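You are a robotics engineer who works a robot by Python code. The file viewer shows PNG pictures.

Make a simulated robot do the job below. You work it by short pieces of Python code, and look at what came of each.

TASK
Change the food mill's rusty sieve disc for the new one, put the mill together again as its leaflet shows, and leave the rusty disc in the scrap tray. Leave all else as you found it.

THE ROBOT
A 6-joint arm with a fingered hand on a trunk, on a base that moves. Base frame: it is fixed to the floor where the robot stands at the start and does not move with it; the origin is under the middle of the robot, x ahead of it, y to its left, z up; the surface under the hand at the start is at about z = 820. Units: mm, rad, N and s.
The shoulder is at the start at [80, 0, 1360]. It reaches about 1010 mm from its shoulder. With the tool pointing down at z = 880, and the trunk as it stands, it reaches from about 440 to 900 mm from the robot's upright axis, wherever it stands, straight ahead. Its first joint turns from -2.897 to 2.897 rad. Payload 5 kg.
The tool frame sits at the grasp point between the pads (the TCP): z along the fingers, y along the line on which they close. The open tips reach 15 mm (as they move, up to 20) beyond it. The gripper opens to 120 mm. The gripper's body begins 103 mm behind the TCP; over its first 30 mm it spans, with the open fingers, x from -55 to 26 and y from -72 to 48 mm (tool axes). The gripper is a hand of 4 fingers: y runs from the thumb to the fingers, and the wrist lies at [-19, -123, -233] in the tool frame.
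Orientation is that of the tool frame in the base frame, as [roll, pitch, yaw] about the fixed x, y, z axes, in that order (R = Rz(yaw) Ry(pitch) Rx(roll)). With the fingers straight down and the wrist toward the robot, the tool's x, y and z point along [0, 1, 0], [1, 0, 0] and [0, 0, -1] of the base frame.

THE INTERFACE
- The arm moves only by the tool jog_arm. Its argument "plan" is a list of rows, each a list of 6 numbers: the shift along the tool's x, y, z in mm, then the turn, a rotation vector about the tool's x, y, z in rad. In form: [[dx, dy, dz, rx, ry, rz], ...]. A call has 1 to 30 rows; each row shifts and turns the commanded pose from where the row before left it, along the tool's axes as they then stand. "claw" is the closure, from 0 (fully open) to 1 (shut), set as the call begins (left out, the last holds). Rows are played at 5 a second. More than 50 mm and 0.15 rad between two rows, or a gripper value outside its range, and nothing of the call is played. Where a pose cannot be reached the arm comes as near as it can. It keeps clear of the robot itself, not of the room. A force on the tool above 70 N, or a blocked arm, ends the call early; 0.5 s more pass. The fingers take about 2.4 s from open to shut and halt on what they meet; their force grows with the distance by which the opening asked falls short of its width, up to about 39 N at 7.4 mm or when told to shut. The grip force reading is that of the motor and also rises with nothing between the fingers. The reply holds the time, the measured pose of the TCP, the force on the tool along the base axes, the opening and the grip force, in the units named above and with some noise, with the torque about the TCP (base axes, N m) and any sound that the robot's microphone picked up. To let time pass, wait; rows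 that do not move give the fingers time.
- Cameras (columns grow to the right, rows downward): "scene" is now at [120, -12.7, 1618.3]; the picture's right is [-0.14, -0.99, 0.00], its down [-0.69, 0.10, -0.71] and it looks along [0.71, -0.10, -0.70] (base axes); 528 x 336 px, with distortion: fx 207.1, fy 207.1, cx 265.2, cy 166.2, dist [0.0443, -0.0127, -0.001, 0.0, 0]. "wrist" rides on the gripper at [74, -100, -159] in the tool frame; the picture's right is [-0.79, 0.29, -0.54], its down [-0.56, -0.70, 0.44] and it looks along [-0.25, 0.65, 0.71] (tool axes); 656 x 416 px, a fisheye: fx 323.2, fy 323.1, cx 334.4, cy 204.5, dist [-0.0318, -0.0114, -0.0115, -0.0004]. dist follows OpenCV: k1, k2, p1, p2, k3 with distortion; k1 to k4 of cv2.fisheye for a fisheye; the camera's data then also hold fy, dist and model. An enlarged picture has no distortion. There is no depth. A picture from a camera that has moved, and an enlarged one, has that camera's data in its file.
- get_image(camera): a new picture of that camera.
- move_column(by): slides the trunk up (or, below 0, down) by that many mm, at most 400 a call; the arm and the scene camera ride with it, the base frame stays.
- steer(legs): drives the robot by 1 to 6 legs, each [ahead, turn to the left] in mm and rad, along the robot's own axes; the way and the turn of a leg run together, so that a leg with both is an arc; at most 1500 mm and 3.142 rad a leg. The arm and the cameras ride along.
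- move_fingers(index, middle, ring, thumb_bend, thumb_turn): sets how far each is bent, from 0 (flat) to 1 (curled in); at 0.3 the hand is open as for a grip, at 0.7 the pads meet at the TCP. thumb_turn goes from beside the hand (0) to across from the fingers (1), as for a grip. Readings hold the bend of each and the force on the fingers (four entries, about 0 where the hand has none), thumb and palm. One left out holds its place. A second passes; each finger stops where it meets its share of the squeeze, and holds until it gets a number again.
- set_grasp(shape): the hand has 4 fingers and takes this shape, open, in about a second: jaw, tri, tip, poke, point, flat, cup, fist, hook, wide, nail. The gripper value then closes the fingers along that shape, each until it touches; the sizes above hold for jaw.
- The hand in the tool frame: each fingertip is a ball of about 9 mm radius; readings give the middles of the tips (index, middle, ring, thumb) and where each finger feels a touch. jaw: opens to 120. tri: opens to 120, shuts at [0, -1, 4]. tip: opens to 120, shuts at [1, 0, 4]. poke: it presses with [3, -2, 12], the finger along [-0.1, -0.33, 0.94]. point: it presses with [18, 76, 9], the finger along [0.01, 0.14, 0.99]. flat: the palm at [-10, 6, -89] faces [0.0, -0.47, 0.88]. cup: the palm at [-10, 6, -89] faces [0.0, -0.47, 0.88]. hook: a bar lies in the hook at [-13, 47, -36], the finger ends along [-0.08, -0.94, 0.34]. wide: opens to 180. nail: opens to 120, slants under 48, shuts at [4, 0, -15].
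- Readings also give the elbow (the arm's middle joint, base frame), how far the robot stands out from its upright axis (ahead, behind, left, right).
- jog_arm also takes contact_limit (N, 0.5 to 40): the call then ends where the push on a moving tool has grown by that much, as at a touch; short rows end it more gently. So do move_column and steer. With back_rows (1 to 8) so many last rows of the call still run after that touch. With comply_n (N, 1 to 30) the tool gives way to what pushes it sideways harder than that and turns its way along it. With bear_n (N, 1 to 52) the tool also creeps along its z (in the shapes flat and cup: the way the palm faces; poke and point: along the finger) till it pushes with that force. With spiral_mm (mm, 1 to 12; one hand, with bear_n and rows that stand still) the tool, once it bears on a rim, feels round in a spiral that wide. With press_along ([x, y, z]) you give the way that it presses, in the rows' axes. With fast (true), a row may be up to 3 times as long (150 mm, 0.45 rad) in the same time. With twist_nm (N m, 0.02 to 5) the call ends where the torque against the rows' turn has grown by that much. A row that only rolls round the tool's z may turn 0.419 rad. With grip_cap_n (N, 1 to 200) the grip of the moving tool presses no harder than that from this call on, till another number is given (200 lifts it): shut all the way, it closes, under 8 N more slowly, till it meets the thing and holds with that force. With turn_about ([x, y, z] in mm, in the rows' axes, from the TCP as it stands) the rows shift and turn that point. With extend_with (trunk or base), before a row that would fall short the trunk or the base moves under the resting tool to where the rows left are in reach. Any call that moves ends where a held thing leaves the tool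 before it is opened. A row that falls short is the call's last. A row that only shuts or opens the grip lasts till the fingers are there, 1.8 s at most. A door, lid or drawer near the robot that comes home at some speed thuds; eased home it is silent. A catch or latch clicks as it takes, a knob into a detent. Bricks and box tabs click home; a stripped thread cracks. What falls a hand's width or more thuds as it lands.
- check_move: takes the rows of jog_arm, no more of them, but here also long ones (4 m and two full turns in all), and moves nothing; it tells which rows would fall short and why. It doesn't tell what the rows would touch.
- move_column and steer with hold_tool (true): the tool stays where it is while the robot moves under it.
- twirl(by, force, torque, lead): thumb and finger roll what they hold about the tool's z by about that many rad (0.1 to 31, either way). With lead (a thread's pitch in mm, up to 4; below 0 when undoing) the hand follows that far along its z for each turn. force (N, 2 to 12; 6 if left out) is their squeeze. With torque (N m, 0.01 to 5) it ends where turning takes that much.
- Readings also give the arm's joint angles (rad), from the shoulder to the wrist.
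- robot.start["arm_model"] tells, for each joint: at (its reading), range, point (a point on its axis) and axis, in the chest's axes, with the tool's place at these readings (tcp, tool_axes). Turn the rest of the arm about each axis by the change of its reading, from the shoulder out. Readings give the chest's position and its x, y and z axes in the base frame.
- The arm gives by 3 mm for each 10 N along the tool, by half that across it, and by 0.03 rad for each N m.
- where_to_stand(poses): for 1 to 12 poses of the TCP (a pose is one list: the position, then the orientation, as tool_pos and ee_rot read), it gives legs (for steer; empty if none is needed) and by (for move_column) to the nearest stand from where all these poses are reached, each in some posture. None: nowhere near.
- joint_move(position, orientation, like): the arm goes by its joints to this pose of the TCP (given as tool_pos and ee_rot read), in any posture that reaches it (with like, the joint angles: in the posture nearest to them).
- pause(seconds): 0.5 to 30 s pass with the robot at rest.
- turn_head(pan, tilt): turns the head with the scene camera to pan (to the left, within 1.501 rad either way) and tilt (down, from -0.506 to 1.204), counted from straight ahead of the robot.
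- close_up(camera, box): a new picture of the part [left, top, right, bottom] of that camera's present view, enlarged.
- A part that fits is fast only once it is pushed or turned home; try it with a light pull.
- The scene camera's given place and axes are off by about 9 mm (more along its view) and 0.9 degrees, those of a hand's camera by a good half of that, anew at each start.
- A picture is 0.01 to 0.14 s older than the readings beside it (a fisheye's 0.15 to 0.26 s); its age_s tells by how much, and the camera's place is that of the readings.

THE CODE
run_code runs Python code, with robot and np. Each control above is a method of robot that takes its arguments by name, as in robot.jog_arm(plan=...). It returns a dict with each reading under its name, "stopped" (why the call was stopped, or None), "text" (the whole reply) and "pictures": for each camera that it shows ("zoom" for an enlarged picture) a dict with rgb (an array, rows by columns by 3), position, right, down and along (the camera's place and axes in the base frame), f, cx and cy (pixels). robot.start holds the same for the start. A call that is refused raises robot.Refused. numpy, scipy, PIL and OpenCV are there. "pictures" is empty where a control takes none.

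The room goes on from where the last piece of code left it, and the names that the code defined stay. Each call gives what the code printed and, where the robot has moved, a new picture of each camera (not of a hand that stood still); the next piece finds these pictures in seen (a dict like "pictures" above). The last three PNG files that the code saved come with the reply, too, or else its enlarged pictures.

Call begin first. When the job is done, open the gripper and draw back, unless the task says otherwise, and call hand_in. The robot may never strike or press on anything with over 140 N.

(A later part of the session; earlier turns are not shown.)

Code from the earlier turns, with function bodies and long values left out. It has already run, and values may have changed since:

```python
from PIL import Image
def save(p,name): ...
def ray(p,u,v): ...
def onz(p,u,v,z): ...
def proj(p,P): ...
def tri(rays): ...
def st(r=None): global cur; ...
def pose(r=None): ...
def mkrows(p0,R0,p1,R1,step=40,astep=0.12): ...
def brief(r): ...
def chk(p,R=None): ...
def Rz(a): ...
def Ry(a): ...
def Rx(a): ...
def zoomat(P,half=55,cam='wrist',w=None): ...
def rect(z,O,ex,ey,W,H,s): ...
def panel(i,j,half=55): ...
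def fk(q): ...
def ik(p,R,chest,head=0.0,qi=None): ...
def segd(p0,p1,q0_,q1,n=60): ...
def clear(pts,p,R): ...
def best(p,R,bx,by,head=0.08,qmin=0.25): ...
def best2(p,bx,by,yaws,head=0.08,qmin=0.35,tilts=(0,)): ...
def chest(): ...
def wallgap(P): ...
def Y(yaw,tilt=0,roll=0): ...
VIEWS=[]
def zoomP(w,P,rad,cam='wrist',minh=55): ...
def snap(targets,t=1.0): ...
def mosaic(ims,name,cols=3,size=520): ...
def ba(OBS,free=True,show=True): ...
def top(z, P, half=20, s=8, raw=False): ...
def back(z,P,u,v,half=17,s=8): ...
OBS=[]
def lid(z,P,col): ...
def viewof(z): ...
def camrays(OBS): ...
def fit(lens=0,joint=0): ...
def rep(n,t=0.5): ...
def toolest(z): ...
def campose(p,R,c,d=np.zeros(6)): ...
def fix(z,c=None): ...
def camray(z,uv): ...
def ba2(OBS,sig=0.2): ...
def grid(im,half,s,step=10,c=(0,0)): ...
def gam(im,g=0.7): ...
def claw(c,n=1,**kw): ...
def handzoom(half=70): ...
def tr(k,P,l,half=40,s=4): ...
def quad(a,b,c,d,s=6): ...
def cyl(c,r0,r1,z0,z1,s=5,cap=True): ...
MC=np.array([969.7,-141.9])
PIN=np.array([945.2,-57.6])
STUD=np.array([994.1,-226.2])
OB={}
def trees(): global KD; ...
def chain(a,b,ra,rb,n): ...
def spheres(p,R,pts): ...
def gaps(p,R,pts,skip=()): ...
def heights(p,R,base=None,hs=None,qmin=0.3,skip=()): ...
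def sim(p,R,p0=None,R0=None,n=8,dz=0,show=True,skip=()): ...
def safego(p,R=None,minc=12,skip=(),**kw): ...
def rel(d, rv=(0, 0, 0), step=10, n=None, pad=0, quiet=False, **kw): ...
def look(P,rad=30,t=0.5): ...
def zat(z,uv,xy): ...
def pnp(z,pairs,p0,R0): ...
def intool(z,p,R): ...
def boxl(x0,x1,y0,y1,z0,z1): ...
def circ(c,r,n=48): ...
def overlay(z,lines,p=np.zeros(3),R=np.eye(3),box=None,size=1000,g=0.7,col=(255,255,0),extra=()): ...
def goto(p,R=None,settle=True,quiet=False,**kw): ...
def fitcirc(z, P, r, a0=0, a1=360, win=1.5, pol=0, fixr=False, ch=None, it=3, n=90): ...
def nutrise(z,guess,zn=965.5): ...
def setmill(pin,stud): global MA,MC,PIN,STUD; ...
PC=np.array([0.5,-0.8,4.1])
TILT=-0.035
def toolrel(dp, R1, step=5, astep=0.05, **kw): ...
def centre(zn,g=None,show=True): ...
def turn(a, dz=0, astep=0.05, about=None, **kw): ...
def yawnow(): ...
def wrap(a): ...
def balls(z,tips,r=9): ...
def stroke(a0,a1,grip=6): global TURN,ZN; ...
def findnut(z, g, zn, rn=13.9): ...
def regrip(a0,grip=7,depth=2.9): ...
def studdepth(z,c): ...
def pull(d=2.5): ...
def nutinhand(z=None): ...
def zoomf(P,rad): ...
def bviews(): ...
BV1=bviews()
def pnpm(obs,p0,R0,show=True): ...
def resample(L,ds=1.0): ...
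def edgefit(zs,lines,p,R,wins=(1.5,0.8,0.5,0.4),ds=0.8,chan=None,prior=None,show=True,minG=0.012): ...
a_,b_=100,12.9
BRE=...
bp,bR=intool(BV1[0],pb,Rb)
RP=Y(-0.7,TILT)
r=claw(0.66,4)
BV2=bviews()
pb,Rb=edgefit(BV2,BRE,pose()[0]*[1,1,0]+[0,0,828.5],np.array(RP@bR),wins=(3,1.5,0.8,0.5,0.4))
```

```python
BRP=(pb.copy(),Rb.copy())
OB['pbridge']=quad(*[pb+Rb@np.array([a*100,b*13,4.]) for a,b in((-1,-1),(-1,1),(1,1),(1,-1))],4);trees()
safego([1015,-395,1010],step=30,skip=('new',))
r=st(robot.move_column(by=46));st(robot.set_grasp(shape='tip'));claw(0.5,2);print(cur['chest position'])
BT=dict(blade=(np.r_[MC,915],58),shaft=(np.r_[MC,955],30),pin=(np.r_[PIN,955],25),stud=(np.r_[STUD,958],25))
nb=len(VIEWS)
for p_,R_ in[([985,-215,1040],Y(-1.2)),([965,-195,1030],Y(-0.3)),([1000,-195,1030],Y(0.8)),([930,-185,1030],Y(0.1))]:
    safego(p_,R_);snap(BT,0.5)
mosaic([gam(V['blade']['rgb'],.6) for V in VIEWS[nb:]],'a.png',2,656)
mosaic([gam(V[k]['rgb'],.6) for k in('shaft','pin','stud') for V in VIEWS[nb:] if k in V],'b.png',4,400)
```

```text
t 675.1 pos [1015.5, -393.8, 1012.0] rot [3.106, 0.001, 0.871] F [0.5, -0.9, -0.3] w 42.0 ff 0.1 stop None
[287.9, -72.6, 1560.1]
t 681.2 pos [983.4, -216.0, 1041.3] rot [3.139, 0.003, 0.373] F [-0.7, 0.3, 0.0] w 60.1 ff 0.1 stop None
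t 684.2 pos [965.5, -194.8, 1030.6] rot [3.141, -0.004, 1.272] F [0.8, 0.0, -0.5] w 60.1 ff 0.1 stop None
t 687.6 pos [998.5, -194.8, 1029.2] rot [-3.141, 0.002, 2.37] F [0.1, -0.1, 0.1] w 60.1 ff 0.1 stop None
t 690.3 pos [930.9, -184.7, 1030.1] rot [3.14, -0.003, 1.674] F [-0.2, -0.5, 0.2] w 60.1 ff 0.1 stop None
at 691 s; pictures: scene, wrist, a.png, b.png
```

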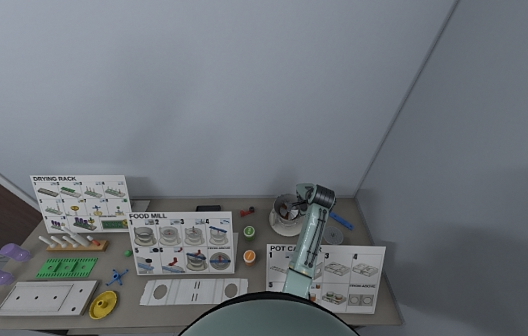

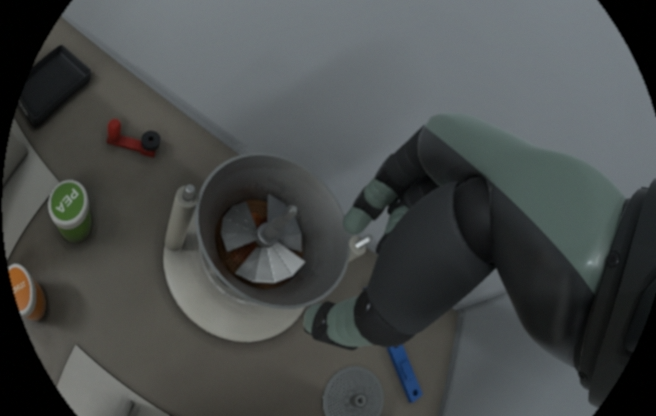

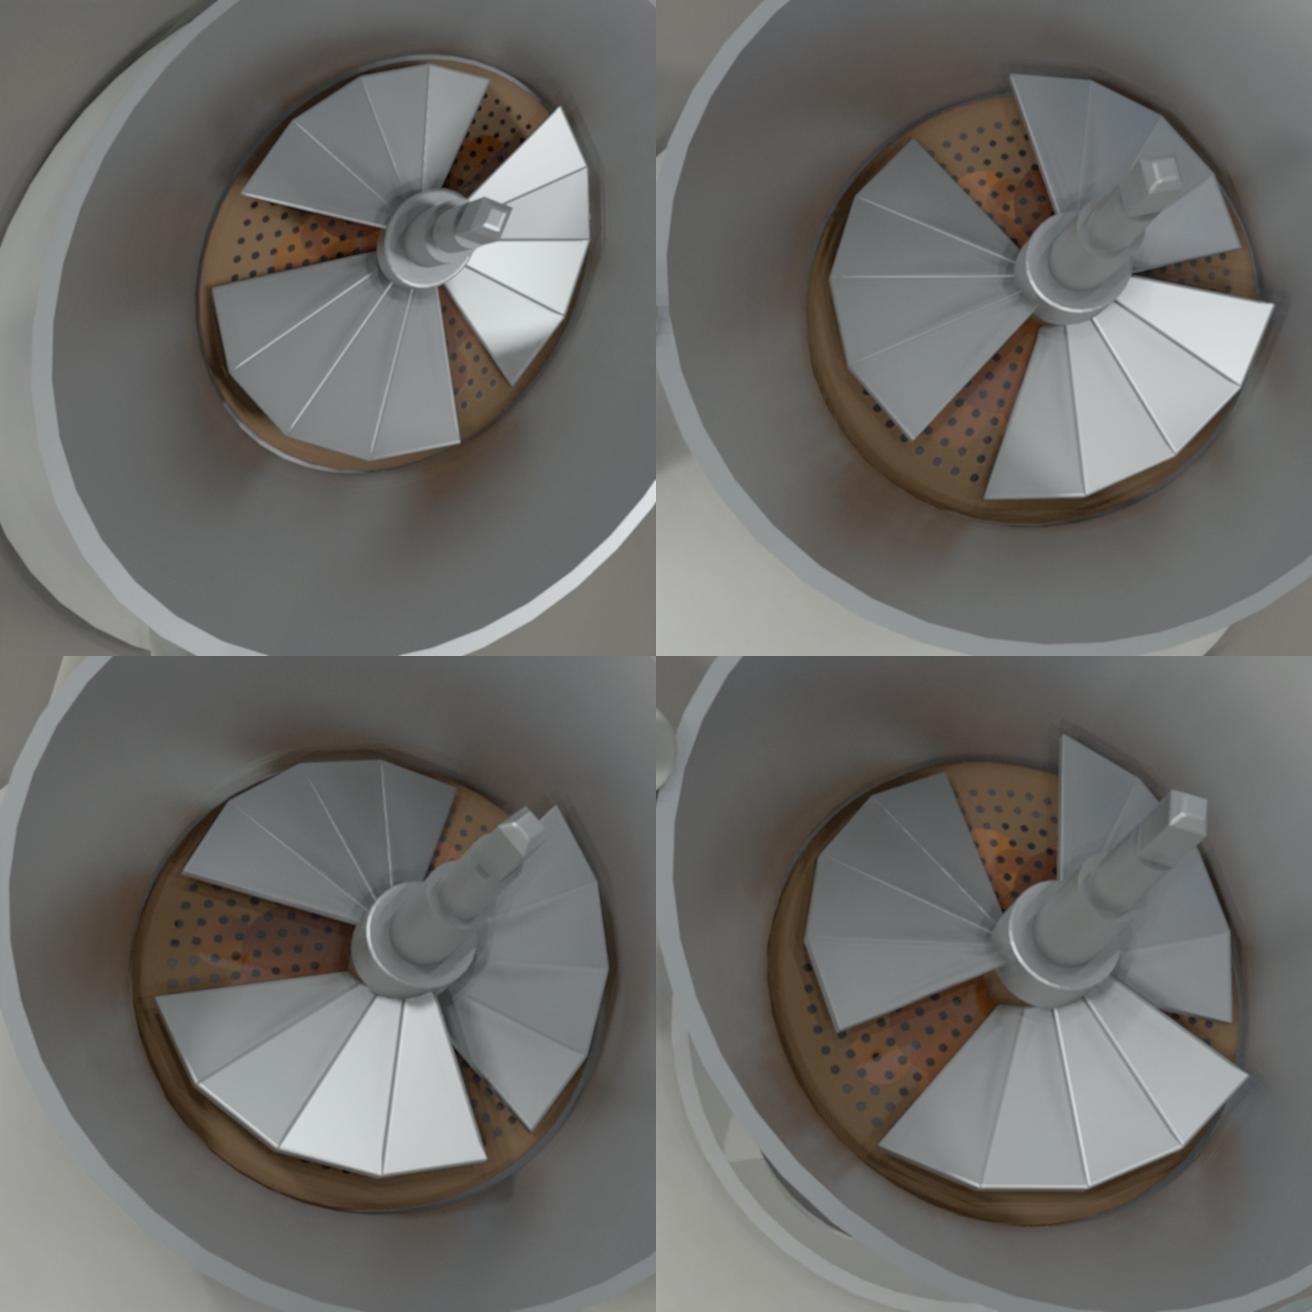

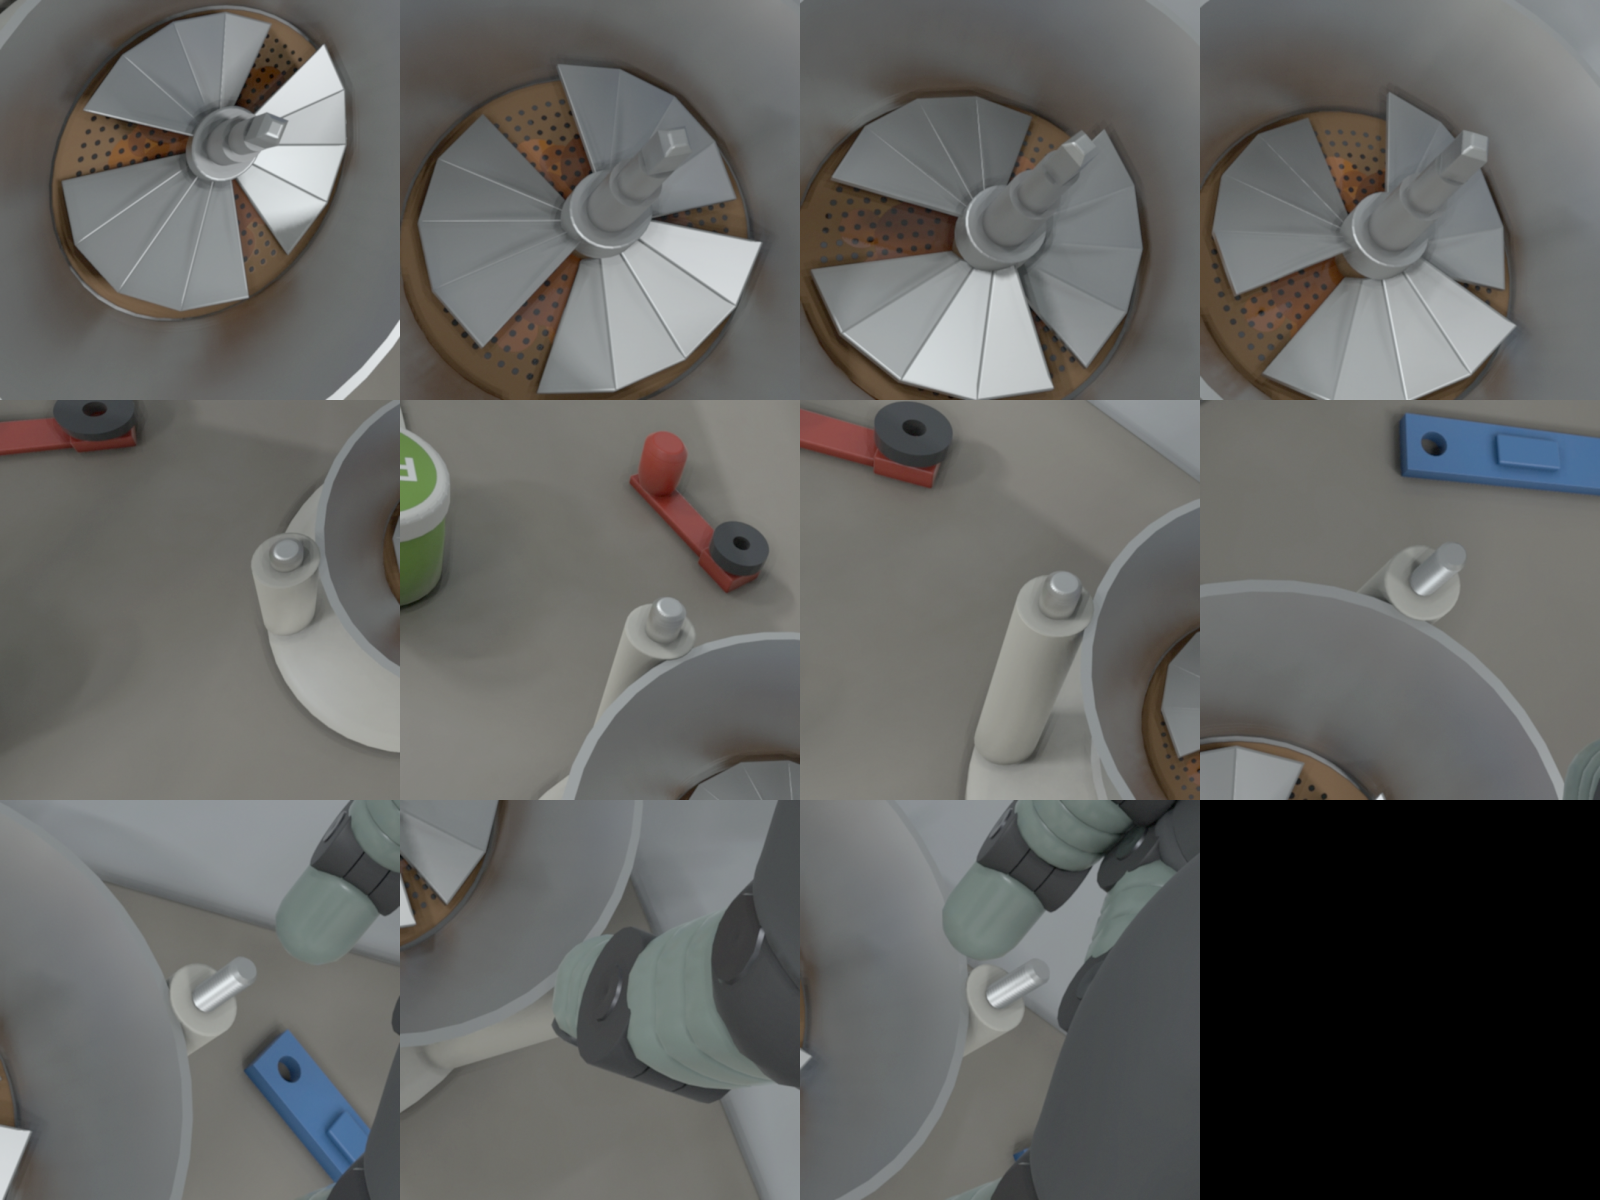

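```python
cl={0:dict(A0=(513,385),A1=(564,316),A2=(589,239),A3=(587,166),A4=(561,106),C0=(488,80),C1=(429,65),C2=(360,77),C3=(294,121),C4=(243,194),B0=(213,287),B1=(231,371),B2=(289,436),B3=(371,459),B4=(460,442),T=(495,217)),
1:dict(A0=(986,499),A1=(1086,495),A2=(1177,454),A3=(1241,386),A4=(1274,305),C0=(1240,247),C1=(1216,178),C2=(1162,117),C3=(1091,80),C4=(1010,74),B0=(916,141),B1=(856,198),B2=(831,277),B3=(849,364),B4=(911,440),T=(1164,170)),
2:dict(A0=(156,998),A1=(198,1085),A2=(279,1149),A3=(383,1176),A4=(486,1159),C0=(530,1131),C1=(586,1056),C2=(608,968),C3=(597,883),C4=(556,806),B0=(456,787),B1=(381,760),B2=(301,763),B3=(229,803),B4=(184,874),T=(528,825)),
3:dict(A0=(880,1146),A1=(981,1188),A2=(1089,1188),A3=(1184,1146),A4=(1248,1076),C0=(1232,1022),C1=(1229,933),C3=(1135,778),C4=(1063,734),B0=(945,773),B1=(873,796),B2=(821,858),B3=(806,944),B4=(839,1033),T=(1187,804))}
OBS2=[['b'+n,VIEWS[nb+i]['blade'],np.array([u-656*(i%2),v-656*(i//2)],float)] for i,d in cl.items() for n,(u,v) in d.items()]
k=656/400
for i,uv in {1:(286,550-400),2:(668-400,607-400),3:(1064-800,583-400)}.items(): OBS2.append(['pin2',VIEWS[nb+i]['pin'],np.array(uv)*k])
for i,uv in {0:(1452-1200,556-400),1:(242,971-800),3:(1036-800,973-800)}.items(): OBS2.append(['stud2',VIEWS[nb+i]['stud'],np.array(uv)*k])
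CAL,PT2=ba2(OBS+OBS2)
BV=np.array([PT2['b'+a+str(j)] for a in'ABC' for j in range(5)]);c=BV.mean(0)
nrm=np.mean([np.cross(BV[5+j]-BV[j],BV[10+j]-BV[j]) for j in range(5)],0);nrm/=np.linalg.norm(nrm)*np.sign(nrm[2]);print(c,nrm,PT2['bT'])
for v in BV: d=v-c;print(round(np.hypot(d[0],d[1]),1),round(np.degrees(np.arctan2(d[1],d[0])),1),round(v[2],1))
for V in VIEWS[nb:]:
    print([np.round(np.r_[fitcirc(V['blade'],np.r_[MC,zz],50,0,360,3,ch=[1,0,-1],pol=-1)[0]],1).tolist() for zz in(896,900)])
```

```text
rms 0.176 cal [ 0.63 -7.04 -1.15] [0.007, 0.0088, -0.0099] sd [0.47 0.46 0.79] [0.0011, 0.0014, 0.0018]
view rms [0.2568, 0.3047, 0.2855, 0.0009, 0.0004, 0.0006]
{'bA0': [936.0, -141.9, 899.4], 'bA1': [939.1, -161.1, 903.4], 'bA2': [949.6, -177.5, 907.9], 'bA3': [965.8, -188.1, 912.3], 'bA4': [984.6, -191.2, 916.7], 'bB0': [1008.2, -105.8, 899.6], 'bB1': [990.5, -98.6, 903.9], 'bB2': [970.8, -99.5, 908.7], 'bB3': [953.6, -108.1, 911.9], 'bB4': [941.3, -123.0, 916.0], 'bC0': [1003.8, -186.3, 898.3], 'bC1': [1018.4, -174.6, 903.2], 'bC2': [1027.7, -157.2, 907.8], 'bC3': [1029.0, -137.8, 912.2], 'bC4': [1021.9, -119.6, 917.4], 'bT': [982.9, -144.2, 975.9], 'bcor': [954.0, -42.8, 953.8], 'carrot': [758.2, 28.9, 882.4], 'hLR': [963.6, -154.8, 973.5], 'hUL': [978.2, -128.5, 972.4], 'hUR': [983.8, -149.1, 972.3], 'pea': [873.3, 44.6, 882.1], 'pin': [945.4, -57.5, 960.2], 'pin2': [942.6, -66.7, 960.0], 'shaft': [970.6, -141.6, 977.3], 'stud': [994.2, -226.1, 968.0], 'stud2': [1022.0, -223.8, 964.8]} [0.527 0.489 1.171]
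[ 982.684 -144.696  907.909] [-0.002 -0.006  1.   ] [ 982.874 -144.22   975.903]
46.7 176.6 899.4
46.5 -159.3 903.4
46.6 -135.2 907.9
46.6 -111.2 912.3
46.5 -87.7 916.7
46.5 56.7 899.6
46.7 80.4 903.9
46.7 104.8 908.7
46.7 128.5 911.9
46.7 152.4 916.0
46.6 -63.1 898.3
46.6 -39.9 903.2
46.7 -15.5 907.8
46.8 8.5 912.2
46.6 32.6 917.4
[[982.2, -144.8, 896.0], [982.6, -144.0, 900.0]]
[[982.4, -144.6, 896.0], [981.1, -143.9, 900.0]]
[[982.3, -144.4, 896.0], [980.7, -145.4, 900.0]]
[[982.8, -144.7, 896.0], [980.6, -144.4, 900.0]]
at 691 s; pictures: none, as the robot has not moved
```

```python
setmill([942.9,-66.2],[1022.2,-223.2])
BA0=np.radians(176.7);BC=np.array([982.6,-144.65,899.1])
def bladeverts(): return np.array([[46.6*np.cos(np.radians(120*k+24*j)),46.6*np.sin(np.radians(120*k+24*j)),4.4*j] for k in range(3) for j in range(5)])
BVM=bladeverts()
BLE=[]
for k_ in range(3):
    v=BVM[5*k_:5*k_+5];BLE.append(np.vstack([v[0]*[.45,.45,1]+[0,0,5],v,v[4]*[.45,.45,1]-[0,0,3]])[1:-1])
for P in([1045,155],[1040,170],[1030,150],[1030,170],[1060,-275],[1065,-290]):
    for y_ in(-0.3,0.2,0.5,0.7):
        print(P,y_,end=' ');sim(P+[893],Y(y_),np.array(P+[1050.]),Y(y_),n=10,skip=('shaft',))
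RS=Y(0.467,TILT)
claw(0.75,2)
safego([982.9,-144.2,1000]-RS@PC*[1,1,0],RS,step=15,skip=('shaft',))
z=look([982.9,-144.2,965],25);p,R=toolest(z);print(p+R@PC)
mosaic([gam(z['rgb'],.6),grid(gam(top(z,[982.9,-144.2,976.3],15,20),.6),15,20,5)],'a.png',2,600)
```

```text
mill [ 982.6 -144.7] 0.468
[1045, 155] -0.3 gaps {'hand': (-1, 'wall'), 'wrist': (45, 'fm'), 'fore': (31, 'fm'), 'up': (164, 'pc')} ikerr 0.0 q [-0.33  0.72  0.    0.5  -0.58 -0.79  1.03]
[1045, 155] 0.2 gaps {'hand': (1, 'wall'), 'wrist': (48, 'fm'), 'fore': (28, 'fm'), 'up': (148, 'pc')} ikerr 0.0 q [-0.23  0.63  0.    0.67 -0.1  -0.67  0.17]
[1045, 155] 0.5 gaps {'hand': (-7, 'wall'), 'wrist': (66, 'fm'), 'fore': (45, 'fm'), 'up': (143, 'pc')} ikerr 0.0 q [-0.17  0.68  0.    0.59  0.25 -0.65 -0.41]
[1045, 155] 0.7 gaps {'hand': (-10, 'wall'), 'wrist': (72, 'wall'), 'fore': (66, 'fm'), 'up': (142, 'pc')} ikerr 0.0 q [-0.14  0.78  0.    0.39  0.49 -0.64 -0.81]
[1040, 170] -0.3 gaps {'hand': (3, 'wall'), 'wrist': (42, 'fm'), 'fore': (31, 'fm'), 'up': (169, 'pc')} ikerr 0.0 q [-0.36  0.74  0.    0.47 -0.6  -0.79  1.07]
[1040, 170] 0.2 gaps {'hand': (5, 'wall'), 'wrist': (44, 'fm'), 'fore': (26, 'fm'), 'up': (152, 'pc')} ikerr 0.0 q [-0.26  0.63  0.    0.67 -0.13 -0.67  0.21]
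[1040, 170] 0.5 gaps {'hand': (-3, 'wall'), 'wrist': (59, 'fm'), 'fore': (38, 'fm'), 'up': (145, 'pc')} ikerr 0.0 q [-0.2   0.67  0.    0.6   0.23 -0.65 -0.37]
[1040, 170] 0.7 gaps {'hand': (-6, 'wall'), 'wrist': (76, 'wall'), 'fore': (57, 'fm'), 'up': (144, 'pc')} ikerr 0.0 q [-0.16  0.76  0.    0.42  0.47 -0.64 -0.76]
[1030, 150] -0.3 gaps {'hand': (15, 'wall'), 'wrist': (32, 'fm'), 'fore': (21, 'fm'), 'up': (162, 'pc')} ikerr 0.0 q [-0.33  0.63  0.    0.68 -0.54 -0.87  0.97]
[1030, 150] 0.2 gaps {'hand': (16, 'wall'), 'wrist': (34, 'fm'), 'fore': (20, 'fm'), 'up': (148, 'pc')} ikerr 0.0 q [-0.23  0.56  0.    0.8  -0.1  -0.72  0.16]
[1030, 150] 0.5 gaps {'hand': (8, 'wall'), 'wrist': (54, 'fm'), 'fore': (38, 'fm'), 'up': (142, 'pc')} ikerr 0.0 q [-0.17  0.6   0.    0.74  0.23 -0.72 -0.38]
[1030, 150] 0.7 gaps {'hand': (6, 'wall'), 'wrist': (75, 'fm'), 'fore': (56, 'fm'), 'up': (139, 'pc')} ikerr 0.0 q [-0.13  0.66  0.    0.62  0.43 -0.74 -0.73]
[1030, 170] -0.3 gaps {'hand': (13, 'wall'), 'wrist': (33, 'fm'), 'fore': (24, 'fm'), 'up': (168, 'pc')} ikerr 0.0 q [-0.36  0.67  0.    0.6  -0.57 -0.85  1.03]
[1030, 170] 0.2 gaps {'hand': (15, 'wall'), 'wrist': (35, 'fm'), 'fore': (20, 'fm'), 'up': (152, 'pc')} ikerr 0.0 q [-0.26  0.59  0.    0.76 -0.13 -0.71  0.21]
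[1030, 170] 0.5 gaps {'hand': (7, 'wall'), 'wrist': (50, 'fm'), 'fore': (31, 'fm'), 'up': (145, 'pc')} ikerr 0.0 q [-0.2   0.62  0.    0.69  0.21 -0.69 -0.34]
[1030, 170] 0.7 gaps {'hand': (4, 'wall'), 'wrist': (69, 'fm'), 'fore': (48, 'fm'), 'up': (143, 'pc')} ikerr 0.0 q [-0.17  0.69  0.    0.57  0.42 -0.71 -0.71]
[1060, -275] -0.3 gaps {'hand': (9, 'mill'), 'wrist': (78, 'mill'), 'fore': (82, 'pc'), 'up': (145, 'pc')} ikerr 0.0 q [ 0.4   0.7   0.    0.54  0.02 -0.6  -0.04]
[1060, -275] 0.2 gaps {'hand': (15, 'wall'), 'wrist': (96, 'mill'), 'fore': (110, 'pc'), 'up': (157, 'pc')} ikerr 9.9 q [ 0.48  0.87  0.    0.21  0.63 -0.59 -1.05]
[1060, -275] 0.5 gaps {'hand': (8, 'wall'), 'wrist': (98, 'wall'), 'fore': (113, 'pc'), 'up': (180, 'pc')} ikerr 27.4 q [ 0.51  0.88  0.    0.21  0.74 -0.72 -1.39]
[1060, -275] 0.7 gaps {'hand': (5, 'wall'), 'wrist': (86, 'wall'), 'fore': (117, 'pc'), 'up': (201, 'pc')} ikerr 40.1 q [ 0.51  0.89  0.    0.21  0.75 -0.81 -1.57]
[1065, -290] -0.3 gaps {'hand': (10, 'wall'), 'wrist': (83, 'mill'), 'fore': (93, 'pc'), 'up': (147, 'pc')} ikerr 0.0 q [ 0.42  0.79  0.    0.37  0.05 -0.51 -0.08]
[1065, -290] 0.2 gaps {'hand': (11, 'wall'), 'wrist': (105, 'mill'), 'fore': (110, 'pc'), 'up': (164, 'pc')} ikerr 16.8 q [ 0.5   0.87  0.    0.21  0.64 -0.58 -1.07]
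[1065, -290] 0.5 gaps {'hand': (4, 'wall'), 'wrist': (94, 'wall'), 'fore': (113, 'pc'), 'up': (194, 'pc')} ikerr 34.2 q [ 0.52  0.88  0.    0.21  0.74 -0.71 -1.41]
[1065, -290] 0.7 gaps {'hand': (1, 'wall'), 'wrist': (83, 'wall'), 'fore': (118, 'pc'), 'up': (203, 'pc')} ikerr 46.8 q [ 0.53  0.89  0.    0.21  0.75 -0.8  -1.58]
t 694.8 pos [983.5, -144.3, 999.4] rot [3.109, 0.002, 2.033] F [-0.6, -0.1, 0.3] w 30.0 ff 0.0 stop None
[ 982.638 -144.849  994.551]
at 695 s; pictures: scene, wrist, a.png
```

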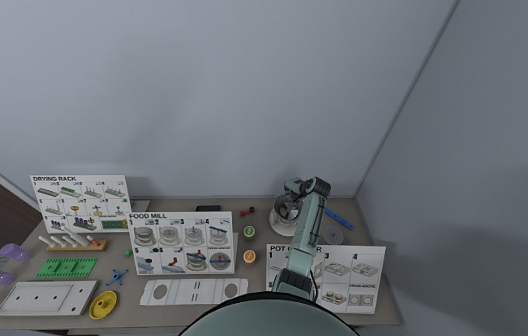

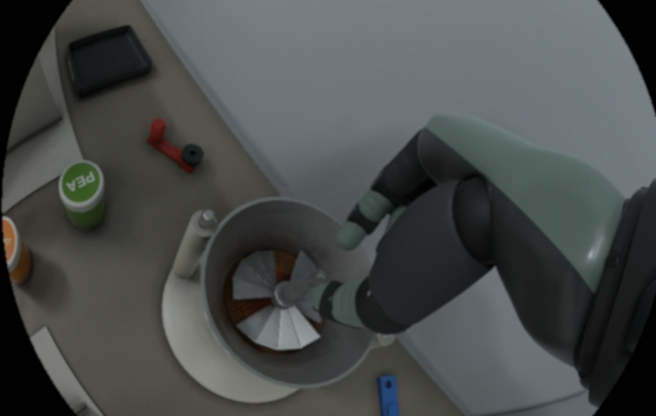

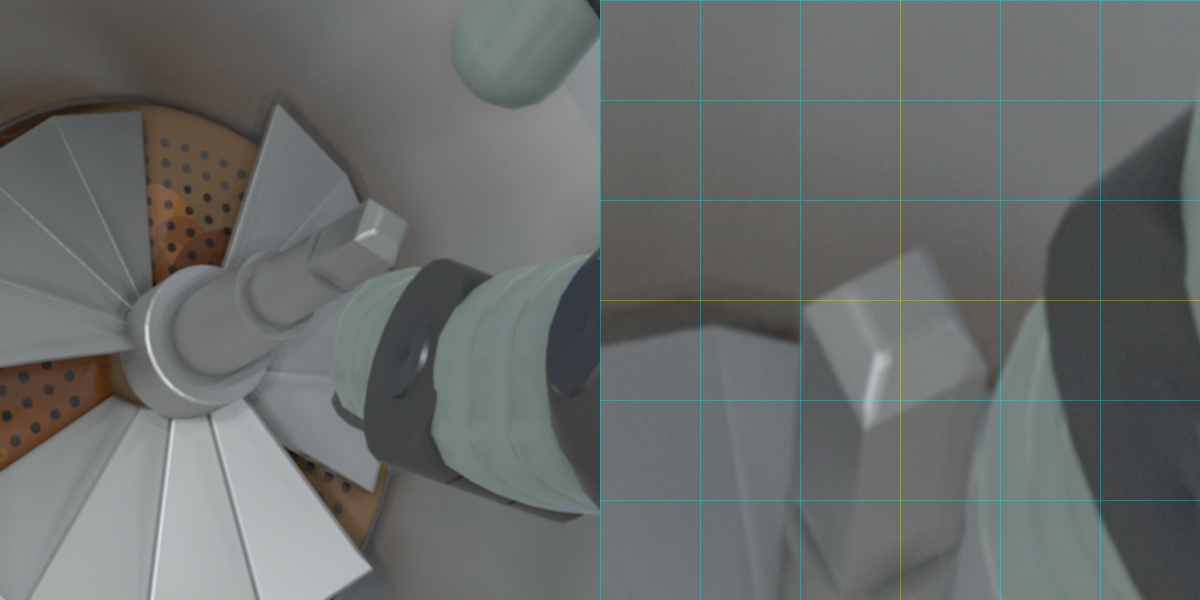

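```python
TRAY=np.array([980,275.]);
def foot_gap(x,y):
    P=np.array([x,y]);g=[np.linalg.norm(P-MC)-100,np.linalg.norm(P-[909,-370.5])-50,np.linalg.norm(P-[873,44])-26,np.linalg.norm(P-[758,28.6])-26,
      KD['crank'].query([x,y,825])[0],KD['pbridge'].query([x,y,830])[0],1114-0.069*y-x,y+530+(1150-x)*0.07,
      np.linalg.norm(np.maximum(np.abs(P-TRAY)-66,0)),np.hypot(max(x-(765-0.054*(y+48)),0),max(y+48,0)),np.hypot(max(x-(893-0.06*(y-100)),0),max(95-y,0)) if x>690 else 99]
    return min(g)-47
res=[]
for x in range(800,1100,15):
  for y in range(-500,220,15):
    fg=foot_gap(x,y)
    if fg<7: continue
    for y_ in(-1.7,-1.3,-0.8,-0.3,0.3,0.7,1.1):
        H=heights([x,y,893],Y(y_),hs=[1560,1530,1500],qmin=0.4,skip=('shaft',))
        if H: res.append((min(v[0] for v in H[0][2].values()),round(fg),x,y,y_,H[0]))
res.sort(key=lambda t:-min(t[0],t[1]*2.5))
for r_ in res[:25]: print(r_)
```

```text
(33, 13, 830, -95, -1.7, (1560, 1.32, {'hand': (33, 'pc'), 'wrist': (42, 'fm'), 'fore': (36, 'pc'), 'up': (193, 'pc')}))
(31, 13, 830, -95, -1.3, (1560, 1.48, {'hand': (32, 'pc'), 'wrist': (32, 'pc'), 'fore': (31, 'pc'), 'up': (229, 'pc')}))
(31, 16, 830, -80, -1.3, (1560, 1.47, {'hand': (31, 'fm'), 'wrist': (38, 'pc'), 'fore': (41, 'pc'), 'up': (227, 'pc')}))
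(30, 16, 830, -80, -1.7, (1560, 1.3, {'hand': (36, 'pc'), 'wrist': (30, 'fm'), 'fore': (34, 'fm'), 'up': (191, 'pc')}))
(31, 12, 845, -65, -1.3, (1560, 1.41, {'hand': (31, 'fm'), 'wrist': (43, 'fm'), 'fore': (47, 'fm'), 'up': (214, 'pc')}))
(35, 11, 995, -305, -0.3, (1560, 0.94, {'hand': (49, 'mill'), 'wrist': (98, 'pc'), 'fore': (35, 'pc'), 'up': (157, 'pc')}))
(42, 11, 995, -305, 0.3, (1560, 0.61, {'hand': (42, 'mill'), 'wrist': (105, 'pc'), 'fore': (59, 'pc'), 'up': (165, 'pc')}))
(28, 11, 995, -305, 0.7, (1500, 0.53, {'hand': (28, 'mill'), 'wrist': (106, 'rwall'), 'fore': (63, 'pc'), 'up': (135, 'pc')}))
(26, 11, 995, -305, -0.8, (1560, 0.92, {'hand': (26, 'mill'), 'wrist': (95, 'mill'), 'fore': (41, 'pc'), 'up': (148, 'pc')}))
(24, 20, 845, -50, -1.3, (1560, 1.4, {'hand': (24, 'fm'), 'wrist': (33, 'fm'), 'fore': (39, 'fm'), 'up': (212, 'pc')}))
(28, 9, 830, -110, -1.7, (1560, 1.33, {'hand': (33, 'pc'), 'wrist': (55, 'fm'), 'fore': (28, 'pc'), 'up': (194, 'pc')}))
(26, 9, 845, -455, -1.7, (1560, 0.98, {'hand': (37, 'rwall'), 'wrist': (56, 'pc'), 'fore': (26, 'pc'), 'up': (168, 'pc')}))
(22, 10, 845, -470, -1.7, (1560, 0.94, {'hand': (22, 'rwall'), 'wrist': (55, 'pc'), 'fore': (28, 'pc'), 'up': (167, 'pc')}))
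(22, 11, 950, 10, 0.7, (1560, 1.18, {'hand': (28, 'mill'), 'wrist': (76, 'mill'), 'fore': (22, 'pc'), 'up': (168, 'pc')}))
(21, 9, 830, -110, -1.3, (1560, 1.49, {'hand': (28, 'pc'), 'wrist': (25, 'pc'), 'fore': (21, 'pc'), 'up': (231, 'pc')}))
(21, 11, 875, -260, -1.7, (1560, 1.15, {'hand': (21, 'mill'), 'wrist': (92, 'mill'), 'fore': (24, 'pc'), 'up': (165, 'pc')}))
(20, 14, 860, -470, -1.7, (1560, 0.86, {'hand': (20, 'rwall'), 'wrist': (70, 'pc'), 'fore': (36, 'pc'), 'up': (162, 'pc')}))
(25, 8, 860, -50, -1.3, (1560, 1.35, {'hand': (29, 'mill'), 'wrist': (25, 'fm'), 'fore': (29, 'fm'), 'up': (202, 'pc')}))
(21, 8, 965, 10, 0.7, (1560, 1.12, {'hand': (21, 'mill'), 'wrist': (73, 'mill'), 'fore': (27, 'pc'), 'up': (157, 'pc')}))
(19, 17, 830, -65, -1.7, (1560, 1.29, {'hand': (43, 'pc'), 'wrist': (19, 'fm'), 'fore': (23, 'fm'), 'up': (190, 'pc')}))
(19, 17, 830, -65, -1.3, (1560, 1.46, {'hand': (19, 'fm'), 'wrist': (47, 'pc'), 'fore': (51, 'pc'), 'up': (225, 'pc')}))
(19, 10, 860, -275, -1.7, (1560, 1.21, {'hand': (39, 'mill'), 'wrist': (80, 'pc'), 'fore': (19, 'pc'), 'up': (174, 'pc')}))
(19, 21, 860, -260, -1.7, (1560, 1.22, {'hand': (32, 'mill'), 'wrist': (81, 'pc'), 'fore': (19, 'pc'), 'up': (175, 'pc')}))
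(19, 8, 875, -470, -1.7, (1560, 0.77, {'hand': (19, 'rwall'), 'wrist': (84, 'pc'), 'fore': (45, 'pc'), 'up': (160, 'pc')}))
(19, 8, 875, -470, -1.3, (1560, 1.0, {'hand': (19, 'rwall'), 'wrist': (46, 'pc'), 'fore': (22, 'pc'), 'up': (174, 'pc')}))
at 695 s; pictures: none, as the robot has not moved
```

```python
r=rel([0.1,0.6,-28.5],step=5,contact_limit=3)
r=claw(1.0,6,grip_cap_n=8);brief(r);print(r['fingertips'],r['finger forces'],r.get('touch'),r.get('mean force'))
RBL=Rz(BA0)
ZL0=look(np.r_[MC,925],60);PL0=toolest(ZL0)
pl,Rl=edgefit([ZL0],BLE,BC,RBL);print(intool(ZL0,pl,Rl)[0])
for i in range(3):
    r=rel([0,0,5],step=1.25,pad=2,contact_limit=4);print(r.get('mean force'),r['moment'])
    if r['stopped']: break
ZL1=look(np.r_[MC,940],60)
pl1,Rl1=edgefit([ZL1],BLE,pl+[0,0,15],Rl,wins=(3,2,1,0.5,0.4));print(intool(ZL1,pl1,Rl1)[0])
Image.fromarray(np.hstack([overlay(ZL0,BLE,pl,Rl,size=800),overlay(ZL1,BLE,pl1,Rl1,size=800)])).save('a.png')
```

```text
t 696.9 pos [983.2, -144.3, 970.4] rot [3.109, 0.0, 2.033] F [-0.2, -0.2, -0.6] w 30.0 ff 0.0 stop None
t 699.5 pos [983.3, -144.3, 970.5] rot [3.109, 0.002, 2.033] F [0.4, -0.2, 0.0] w 5.3 ff 7.9 stop None
[[2.3, 10.5, 4.8], [-11.5, -4.7, -68.0], [-32.2, -6.2, -75.1], [0.9, -10.6, 4.0]] [7.0, 0.1, 0.0, 0.1, 6.9, 0.1] [[2.5, 2.3, 4.9], None, None, [1.3, -4.3, 4.0]] [-0.22, 0.11, 0.25]
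edge pos [ 980.6 -144.1  900.3] rpy [   0.3   -0.6 -177.6] n 256 med 0.071
[ 1.648 -4.401 70.445]
t 701.4 pos [983.1, -143.6, 976.0] rot [3.109, 0.002, 2.033] F [-0.8, -0.6, -0.3] w 3.5 ff 7.7 stop None
[0.09, 0.38, -0.62] [-0.01, 0.02, -0.02]
t 702.8 pos [983.6, -143.9, 982.5] rot [3.109, 0.002, 2.033] F [0.3, 0.5, -0.5] w 3.5 ff 7.5 stop None
[-0.07, -0.17, -0.87] [0.0, -0.02, -0.01]
t 704.2 pos [983.6, -143.9, 986.3] rot [3.109, 0.002, 2.033] F [0.5, -0.8, -1.2] w 3.5 ff 7.8 stop None
[0.05, 0.14, -0.89] [0.02, 0.02, 0.0]
edge pos [ 982.1 -143.1  914.6] rpy [  0.1   0.3 179.6] n 246 med 0.052
[ 1.794 -3.262 71.048]
at 705 s; pictures: scene, wrist, a.png
```

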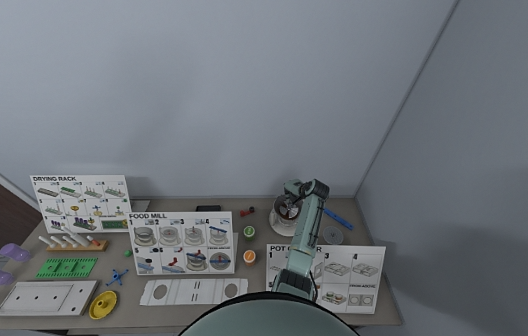

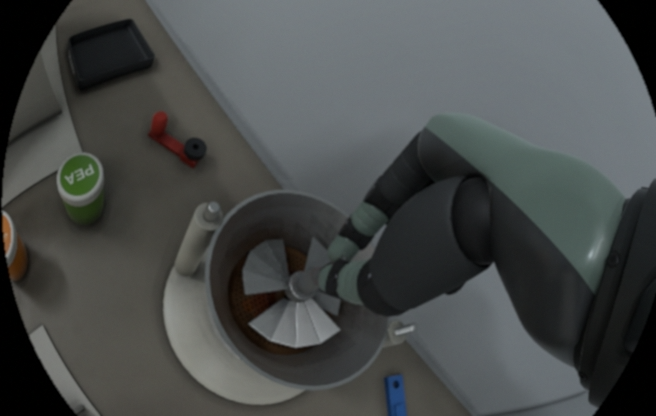

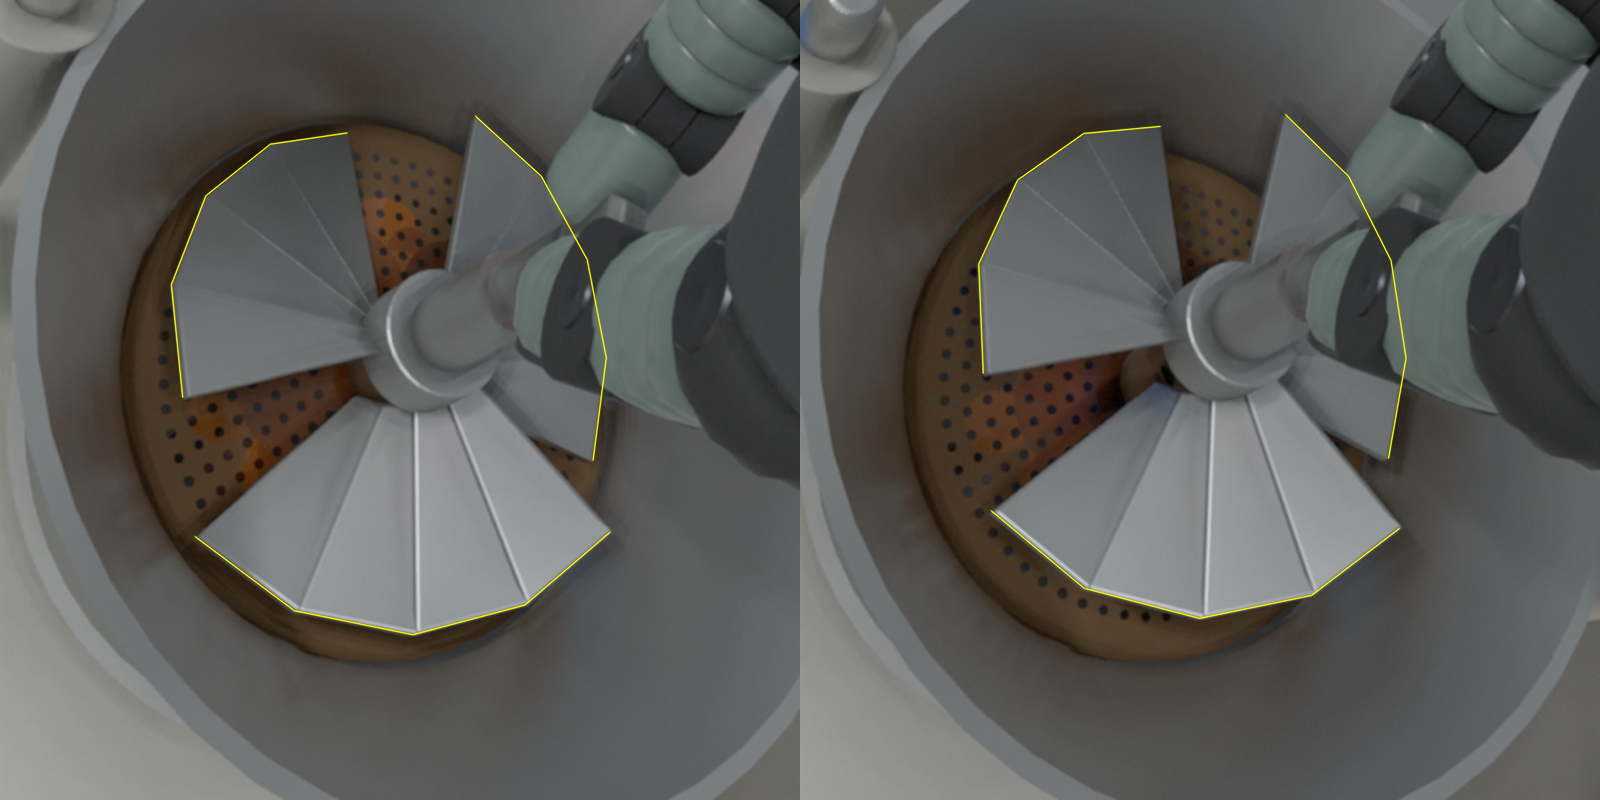

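```python
del OB['shaft'];trees()
lp,lR=intool(ZL1,pl1,Rl1)
safego([983.5,-144,1065],step=10)
RL=Y(0.3,TILT)
safego([995,-305,1065],RL,step=15,astep=0.05)
z=look(pose()[0]+[0,0,-50],60);p,R=toolest(z)
pl2,Rl2=edgefit([z],BLE,p+R@lp,R@lR,wins=(3,2,1,0.5,0.4));print(intool(z,pl2,Rl2)[0],cur['width'])
safego([995,-305,930],RL,step=12)
z2=look(pose()[0]+[0,0,-70],110);p,R=toolest(z2)
Image.fromarray(np.hstack([overlay(z,BLE,pl2,Rl2,size=700),overlay(z2,[circ([995,-305,820],47)],size=700)])).save('a.png')
r=robot.close_up(camera='scene',box=[260,170,380,290]); save(r['pictures']['zoom'],'b.png')
```

```text
t 707.2 pos [982.4, -144.8, 1064.3] rot [3.109, 0.002, 2.033] F [-0.2, -0.2, -1.6] w 3.5 ff 7.9 stop None
t 710.4 pos [996.0, -304.9, 1065.4] rot [3.108, 0.004, 1.879] F [-0.1, -0.1, -0.3] w 3.1 ff 7.5 stop None
edge pos [ 994.7 -303.5  993.5] rpy [ -0.3  -0.4 172.5] n 229 med 0.037
[ 1.011 -3.201 71.523] 3.1
t 714.2 pos [993.9, -305.7, 928.3] rot [3.104, -0.002, 1.871] F [0.8, -0.7, -0.4] w 3.1 ff 8.0 stop None
at 715 s; pictures: scene, wrist, a.png, b.png
```

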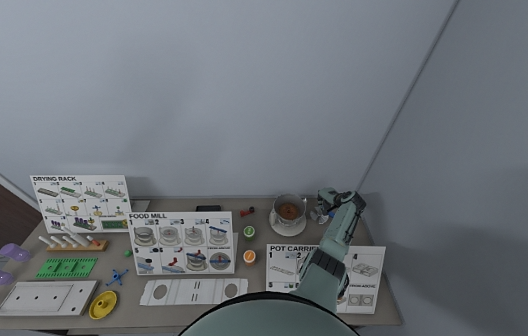

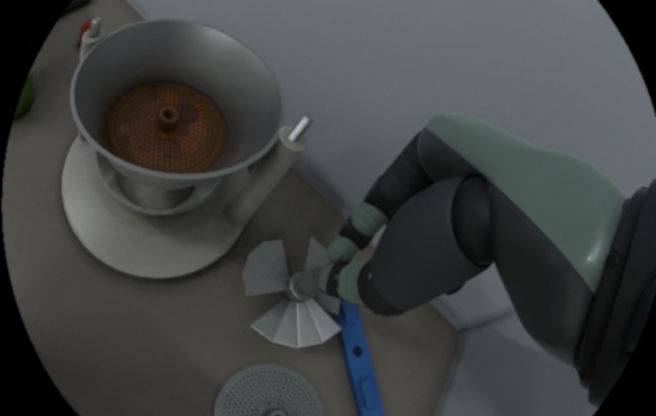

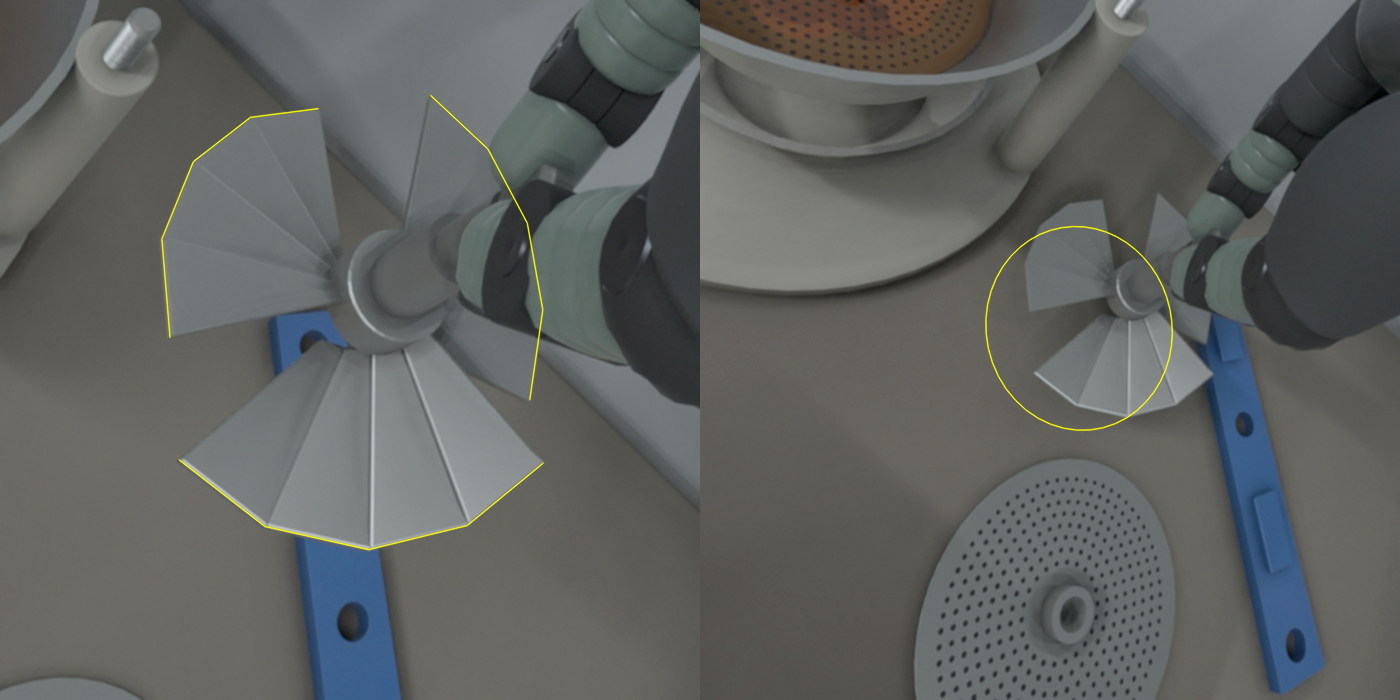

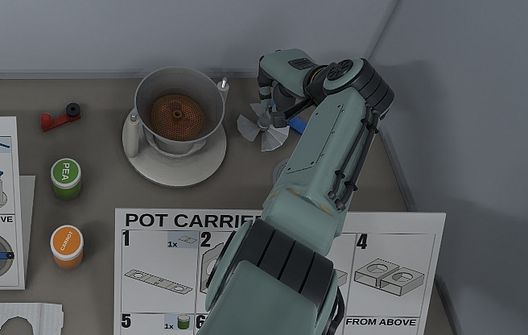

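```python
rel([0,0,-25],step=5,contact_limit=2.5)
r=rel([0,0,-16],step=1,contact_limit=2)
z=look(pose()[0]+[0,0,-50],60);p,R=toolest(z);print(p,cur['mean force'])
pl3,Rl3=edgefit([z],BLE,p+R@lp,R@lR,wins=(3,2,1,0.5,0.4));print(intool(z,pl3,Rl3)[0],cur['width'])
Image.fromarray(overlay(z,BLE,pl3,Rl3,size=700)).save('a.png')
```

```text
t 716.2 pos [995.8, -306.1, 904.8] rot [3.104, -0.002, 1.871] F [-0.2, -0.6, -1.0] w 3.1 ff 7.6 stop None
t 719.3 pos [995.6, -306.3, 894.7] rot [3.104, -0.002, 1.871] F [0.5, 0.4, 0.4] w 3.5 ff 7.5 stop stopped in row 13: the force on the tool changed by as much as was asked; the commanded pose now lies on the row's line, as far along as the tool got
[ 995.219 -306.276  894.307] [0.04, 0.13, 1.16]
edge pos [ 994.4 -305.2  823.3] rpy [ -0.   -0.  170.5] n 249 med 0.041
[ 1.23  -3.148 70.907] 3.5
at 720 s; pictures: scene, wrist, a.png
```

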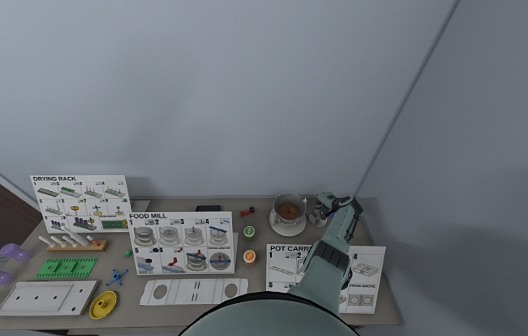

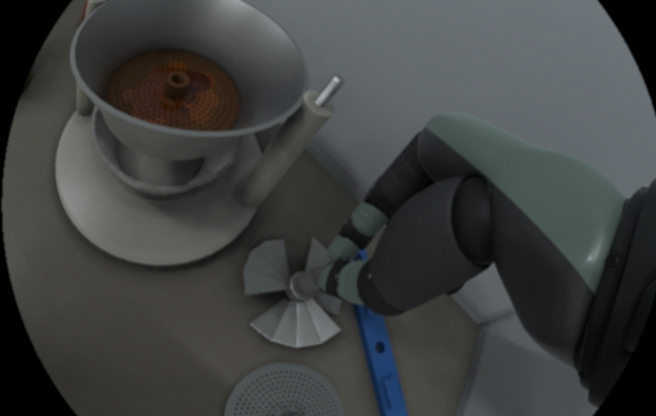

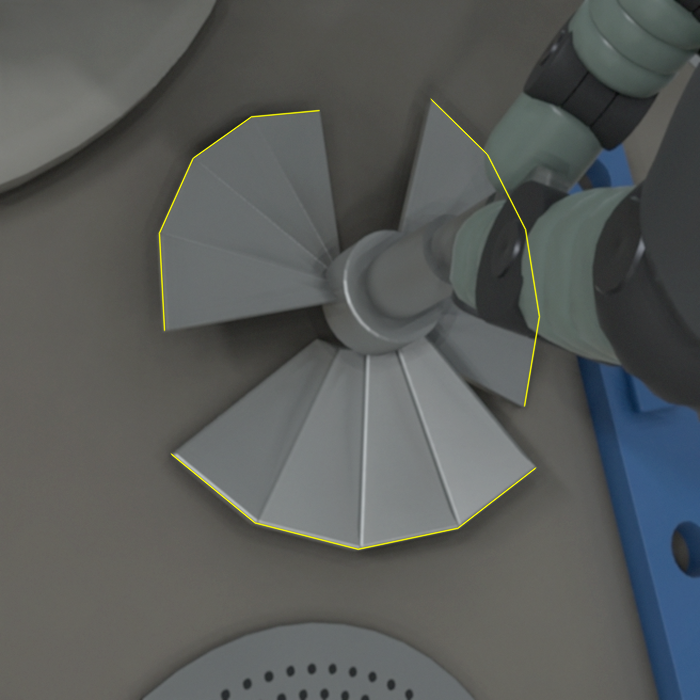

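```python
claw(0.88,4)
z=look(pose()[0]+[0,0,-50],60);pl4,Rl4=edgefit([z],BLE,pl3,Rl3,wins=(3,2,1,0.5,0.4));print(cur['width'],cur['finger forces'])
claw(0.72,3)
rel([0,0,35],step=7)
z=look([995,-305,845],60);pl4,Rl4=edgefit([z],BLE,pl4,Rl4,wins=(3,2,1,0.5,0.4))
Image.fromarray(overlay(z,BLE,pl4,Rl4,size=700)).save('a.png')
BLP=(pl4.copy(),Rl4.copy())
```

```text
edge pos [ 994.4 -305.2  823.3] rpy [ -0.    0.4 170.4] n 245 med 0.038
13.5 [0.0, 0.1, 0.0, 0.0, 0.0, 0.0]
t 725.2 pos [995.7, -305.2, 928.7] rot [3.104, -0.002, 1.871] F [-0.2, -0.5, -0.9] w 31.9 ff 0.1 stop None
edge pos [ 994.7 -304.7  823. ] rpy [ -0.1   0.6 170.5] n 253 med 0.039
at 726 s; pictures: scene, wrist, a.png
```

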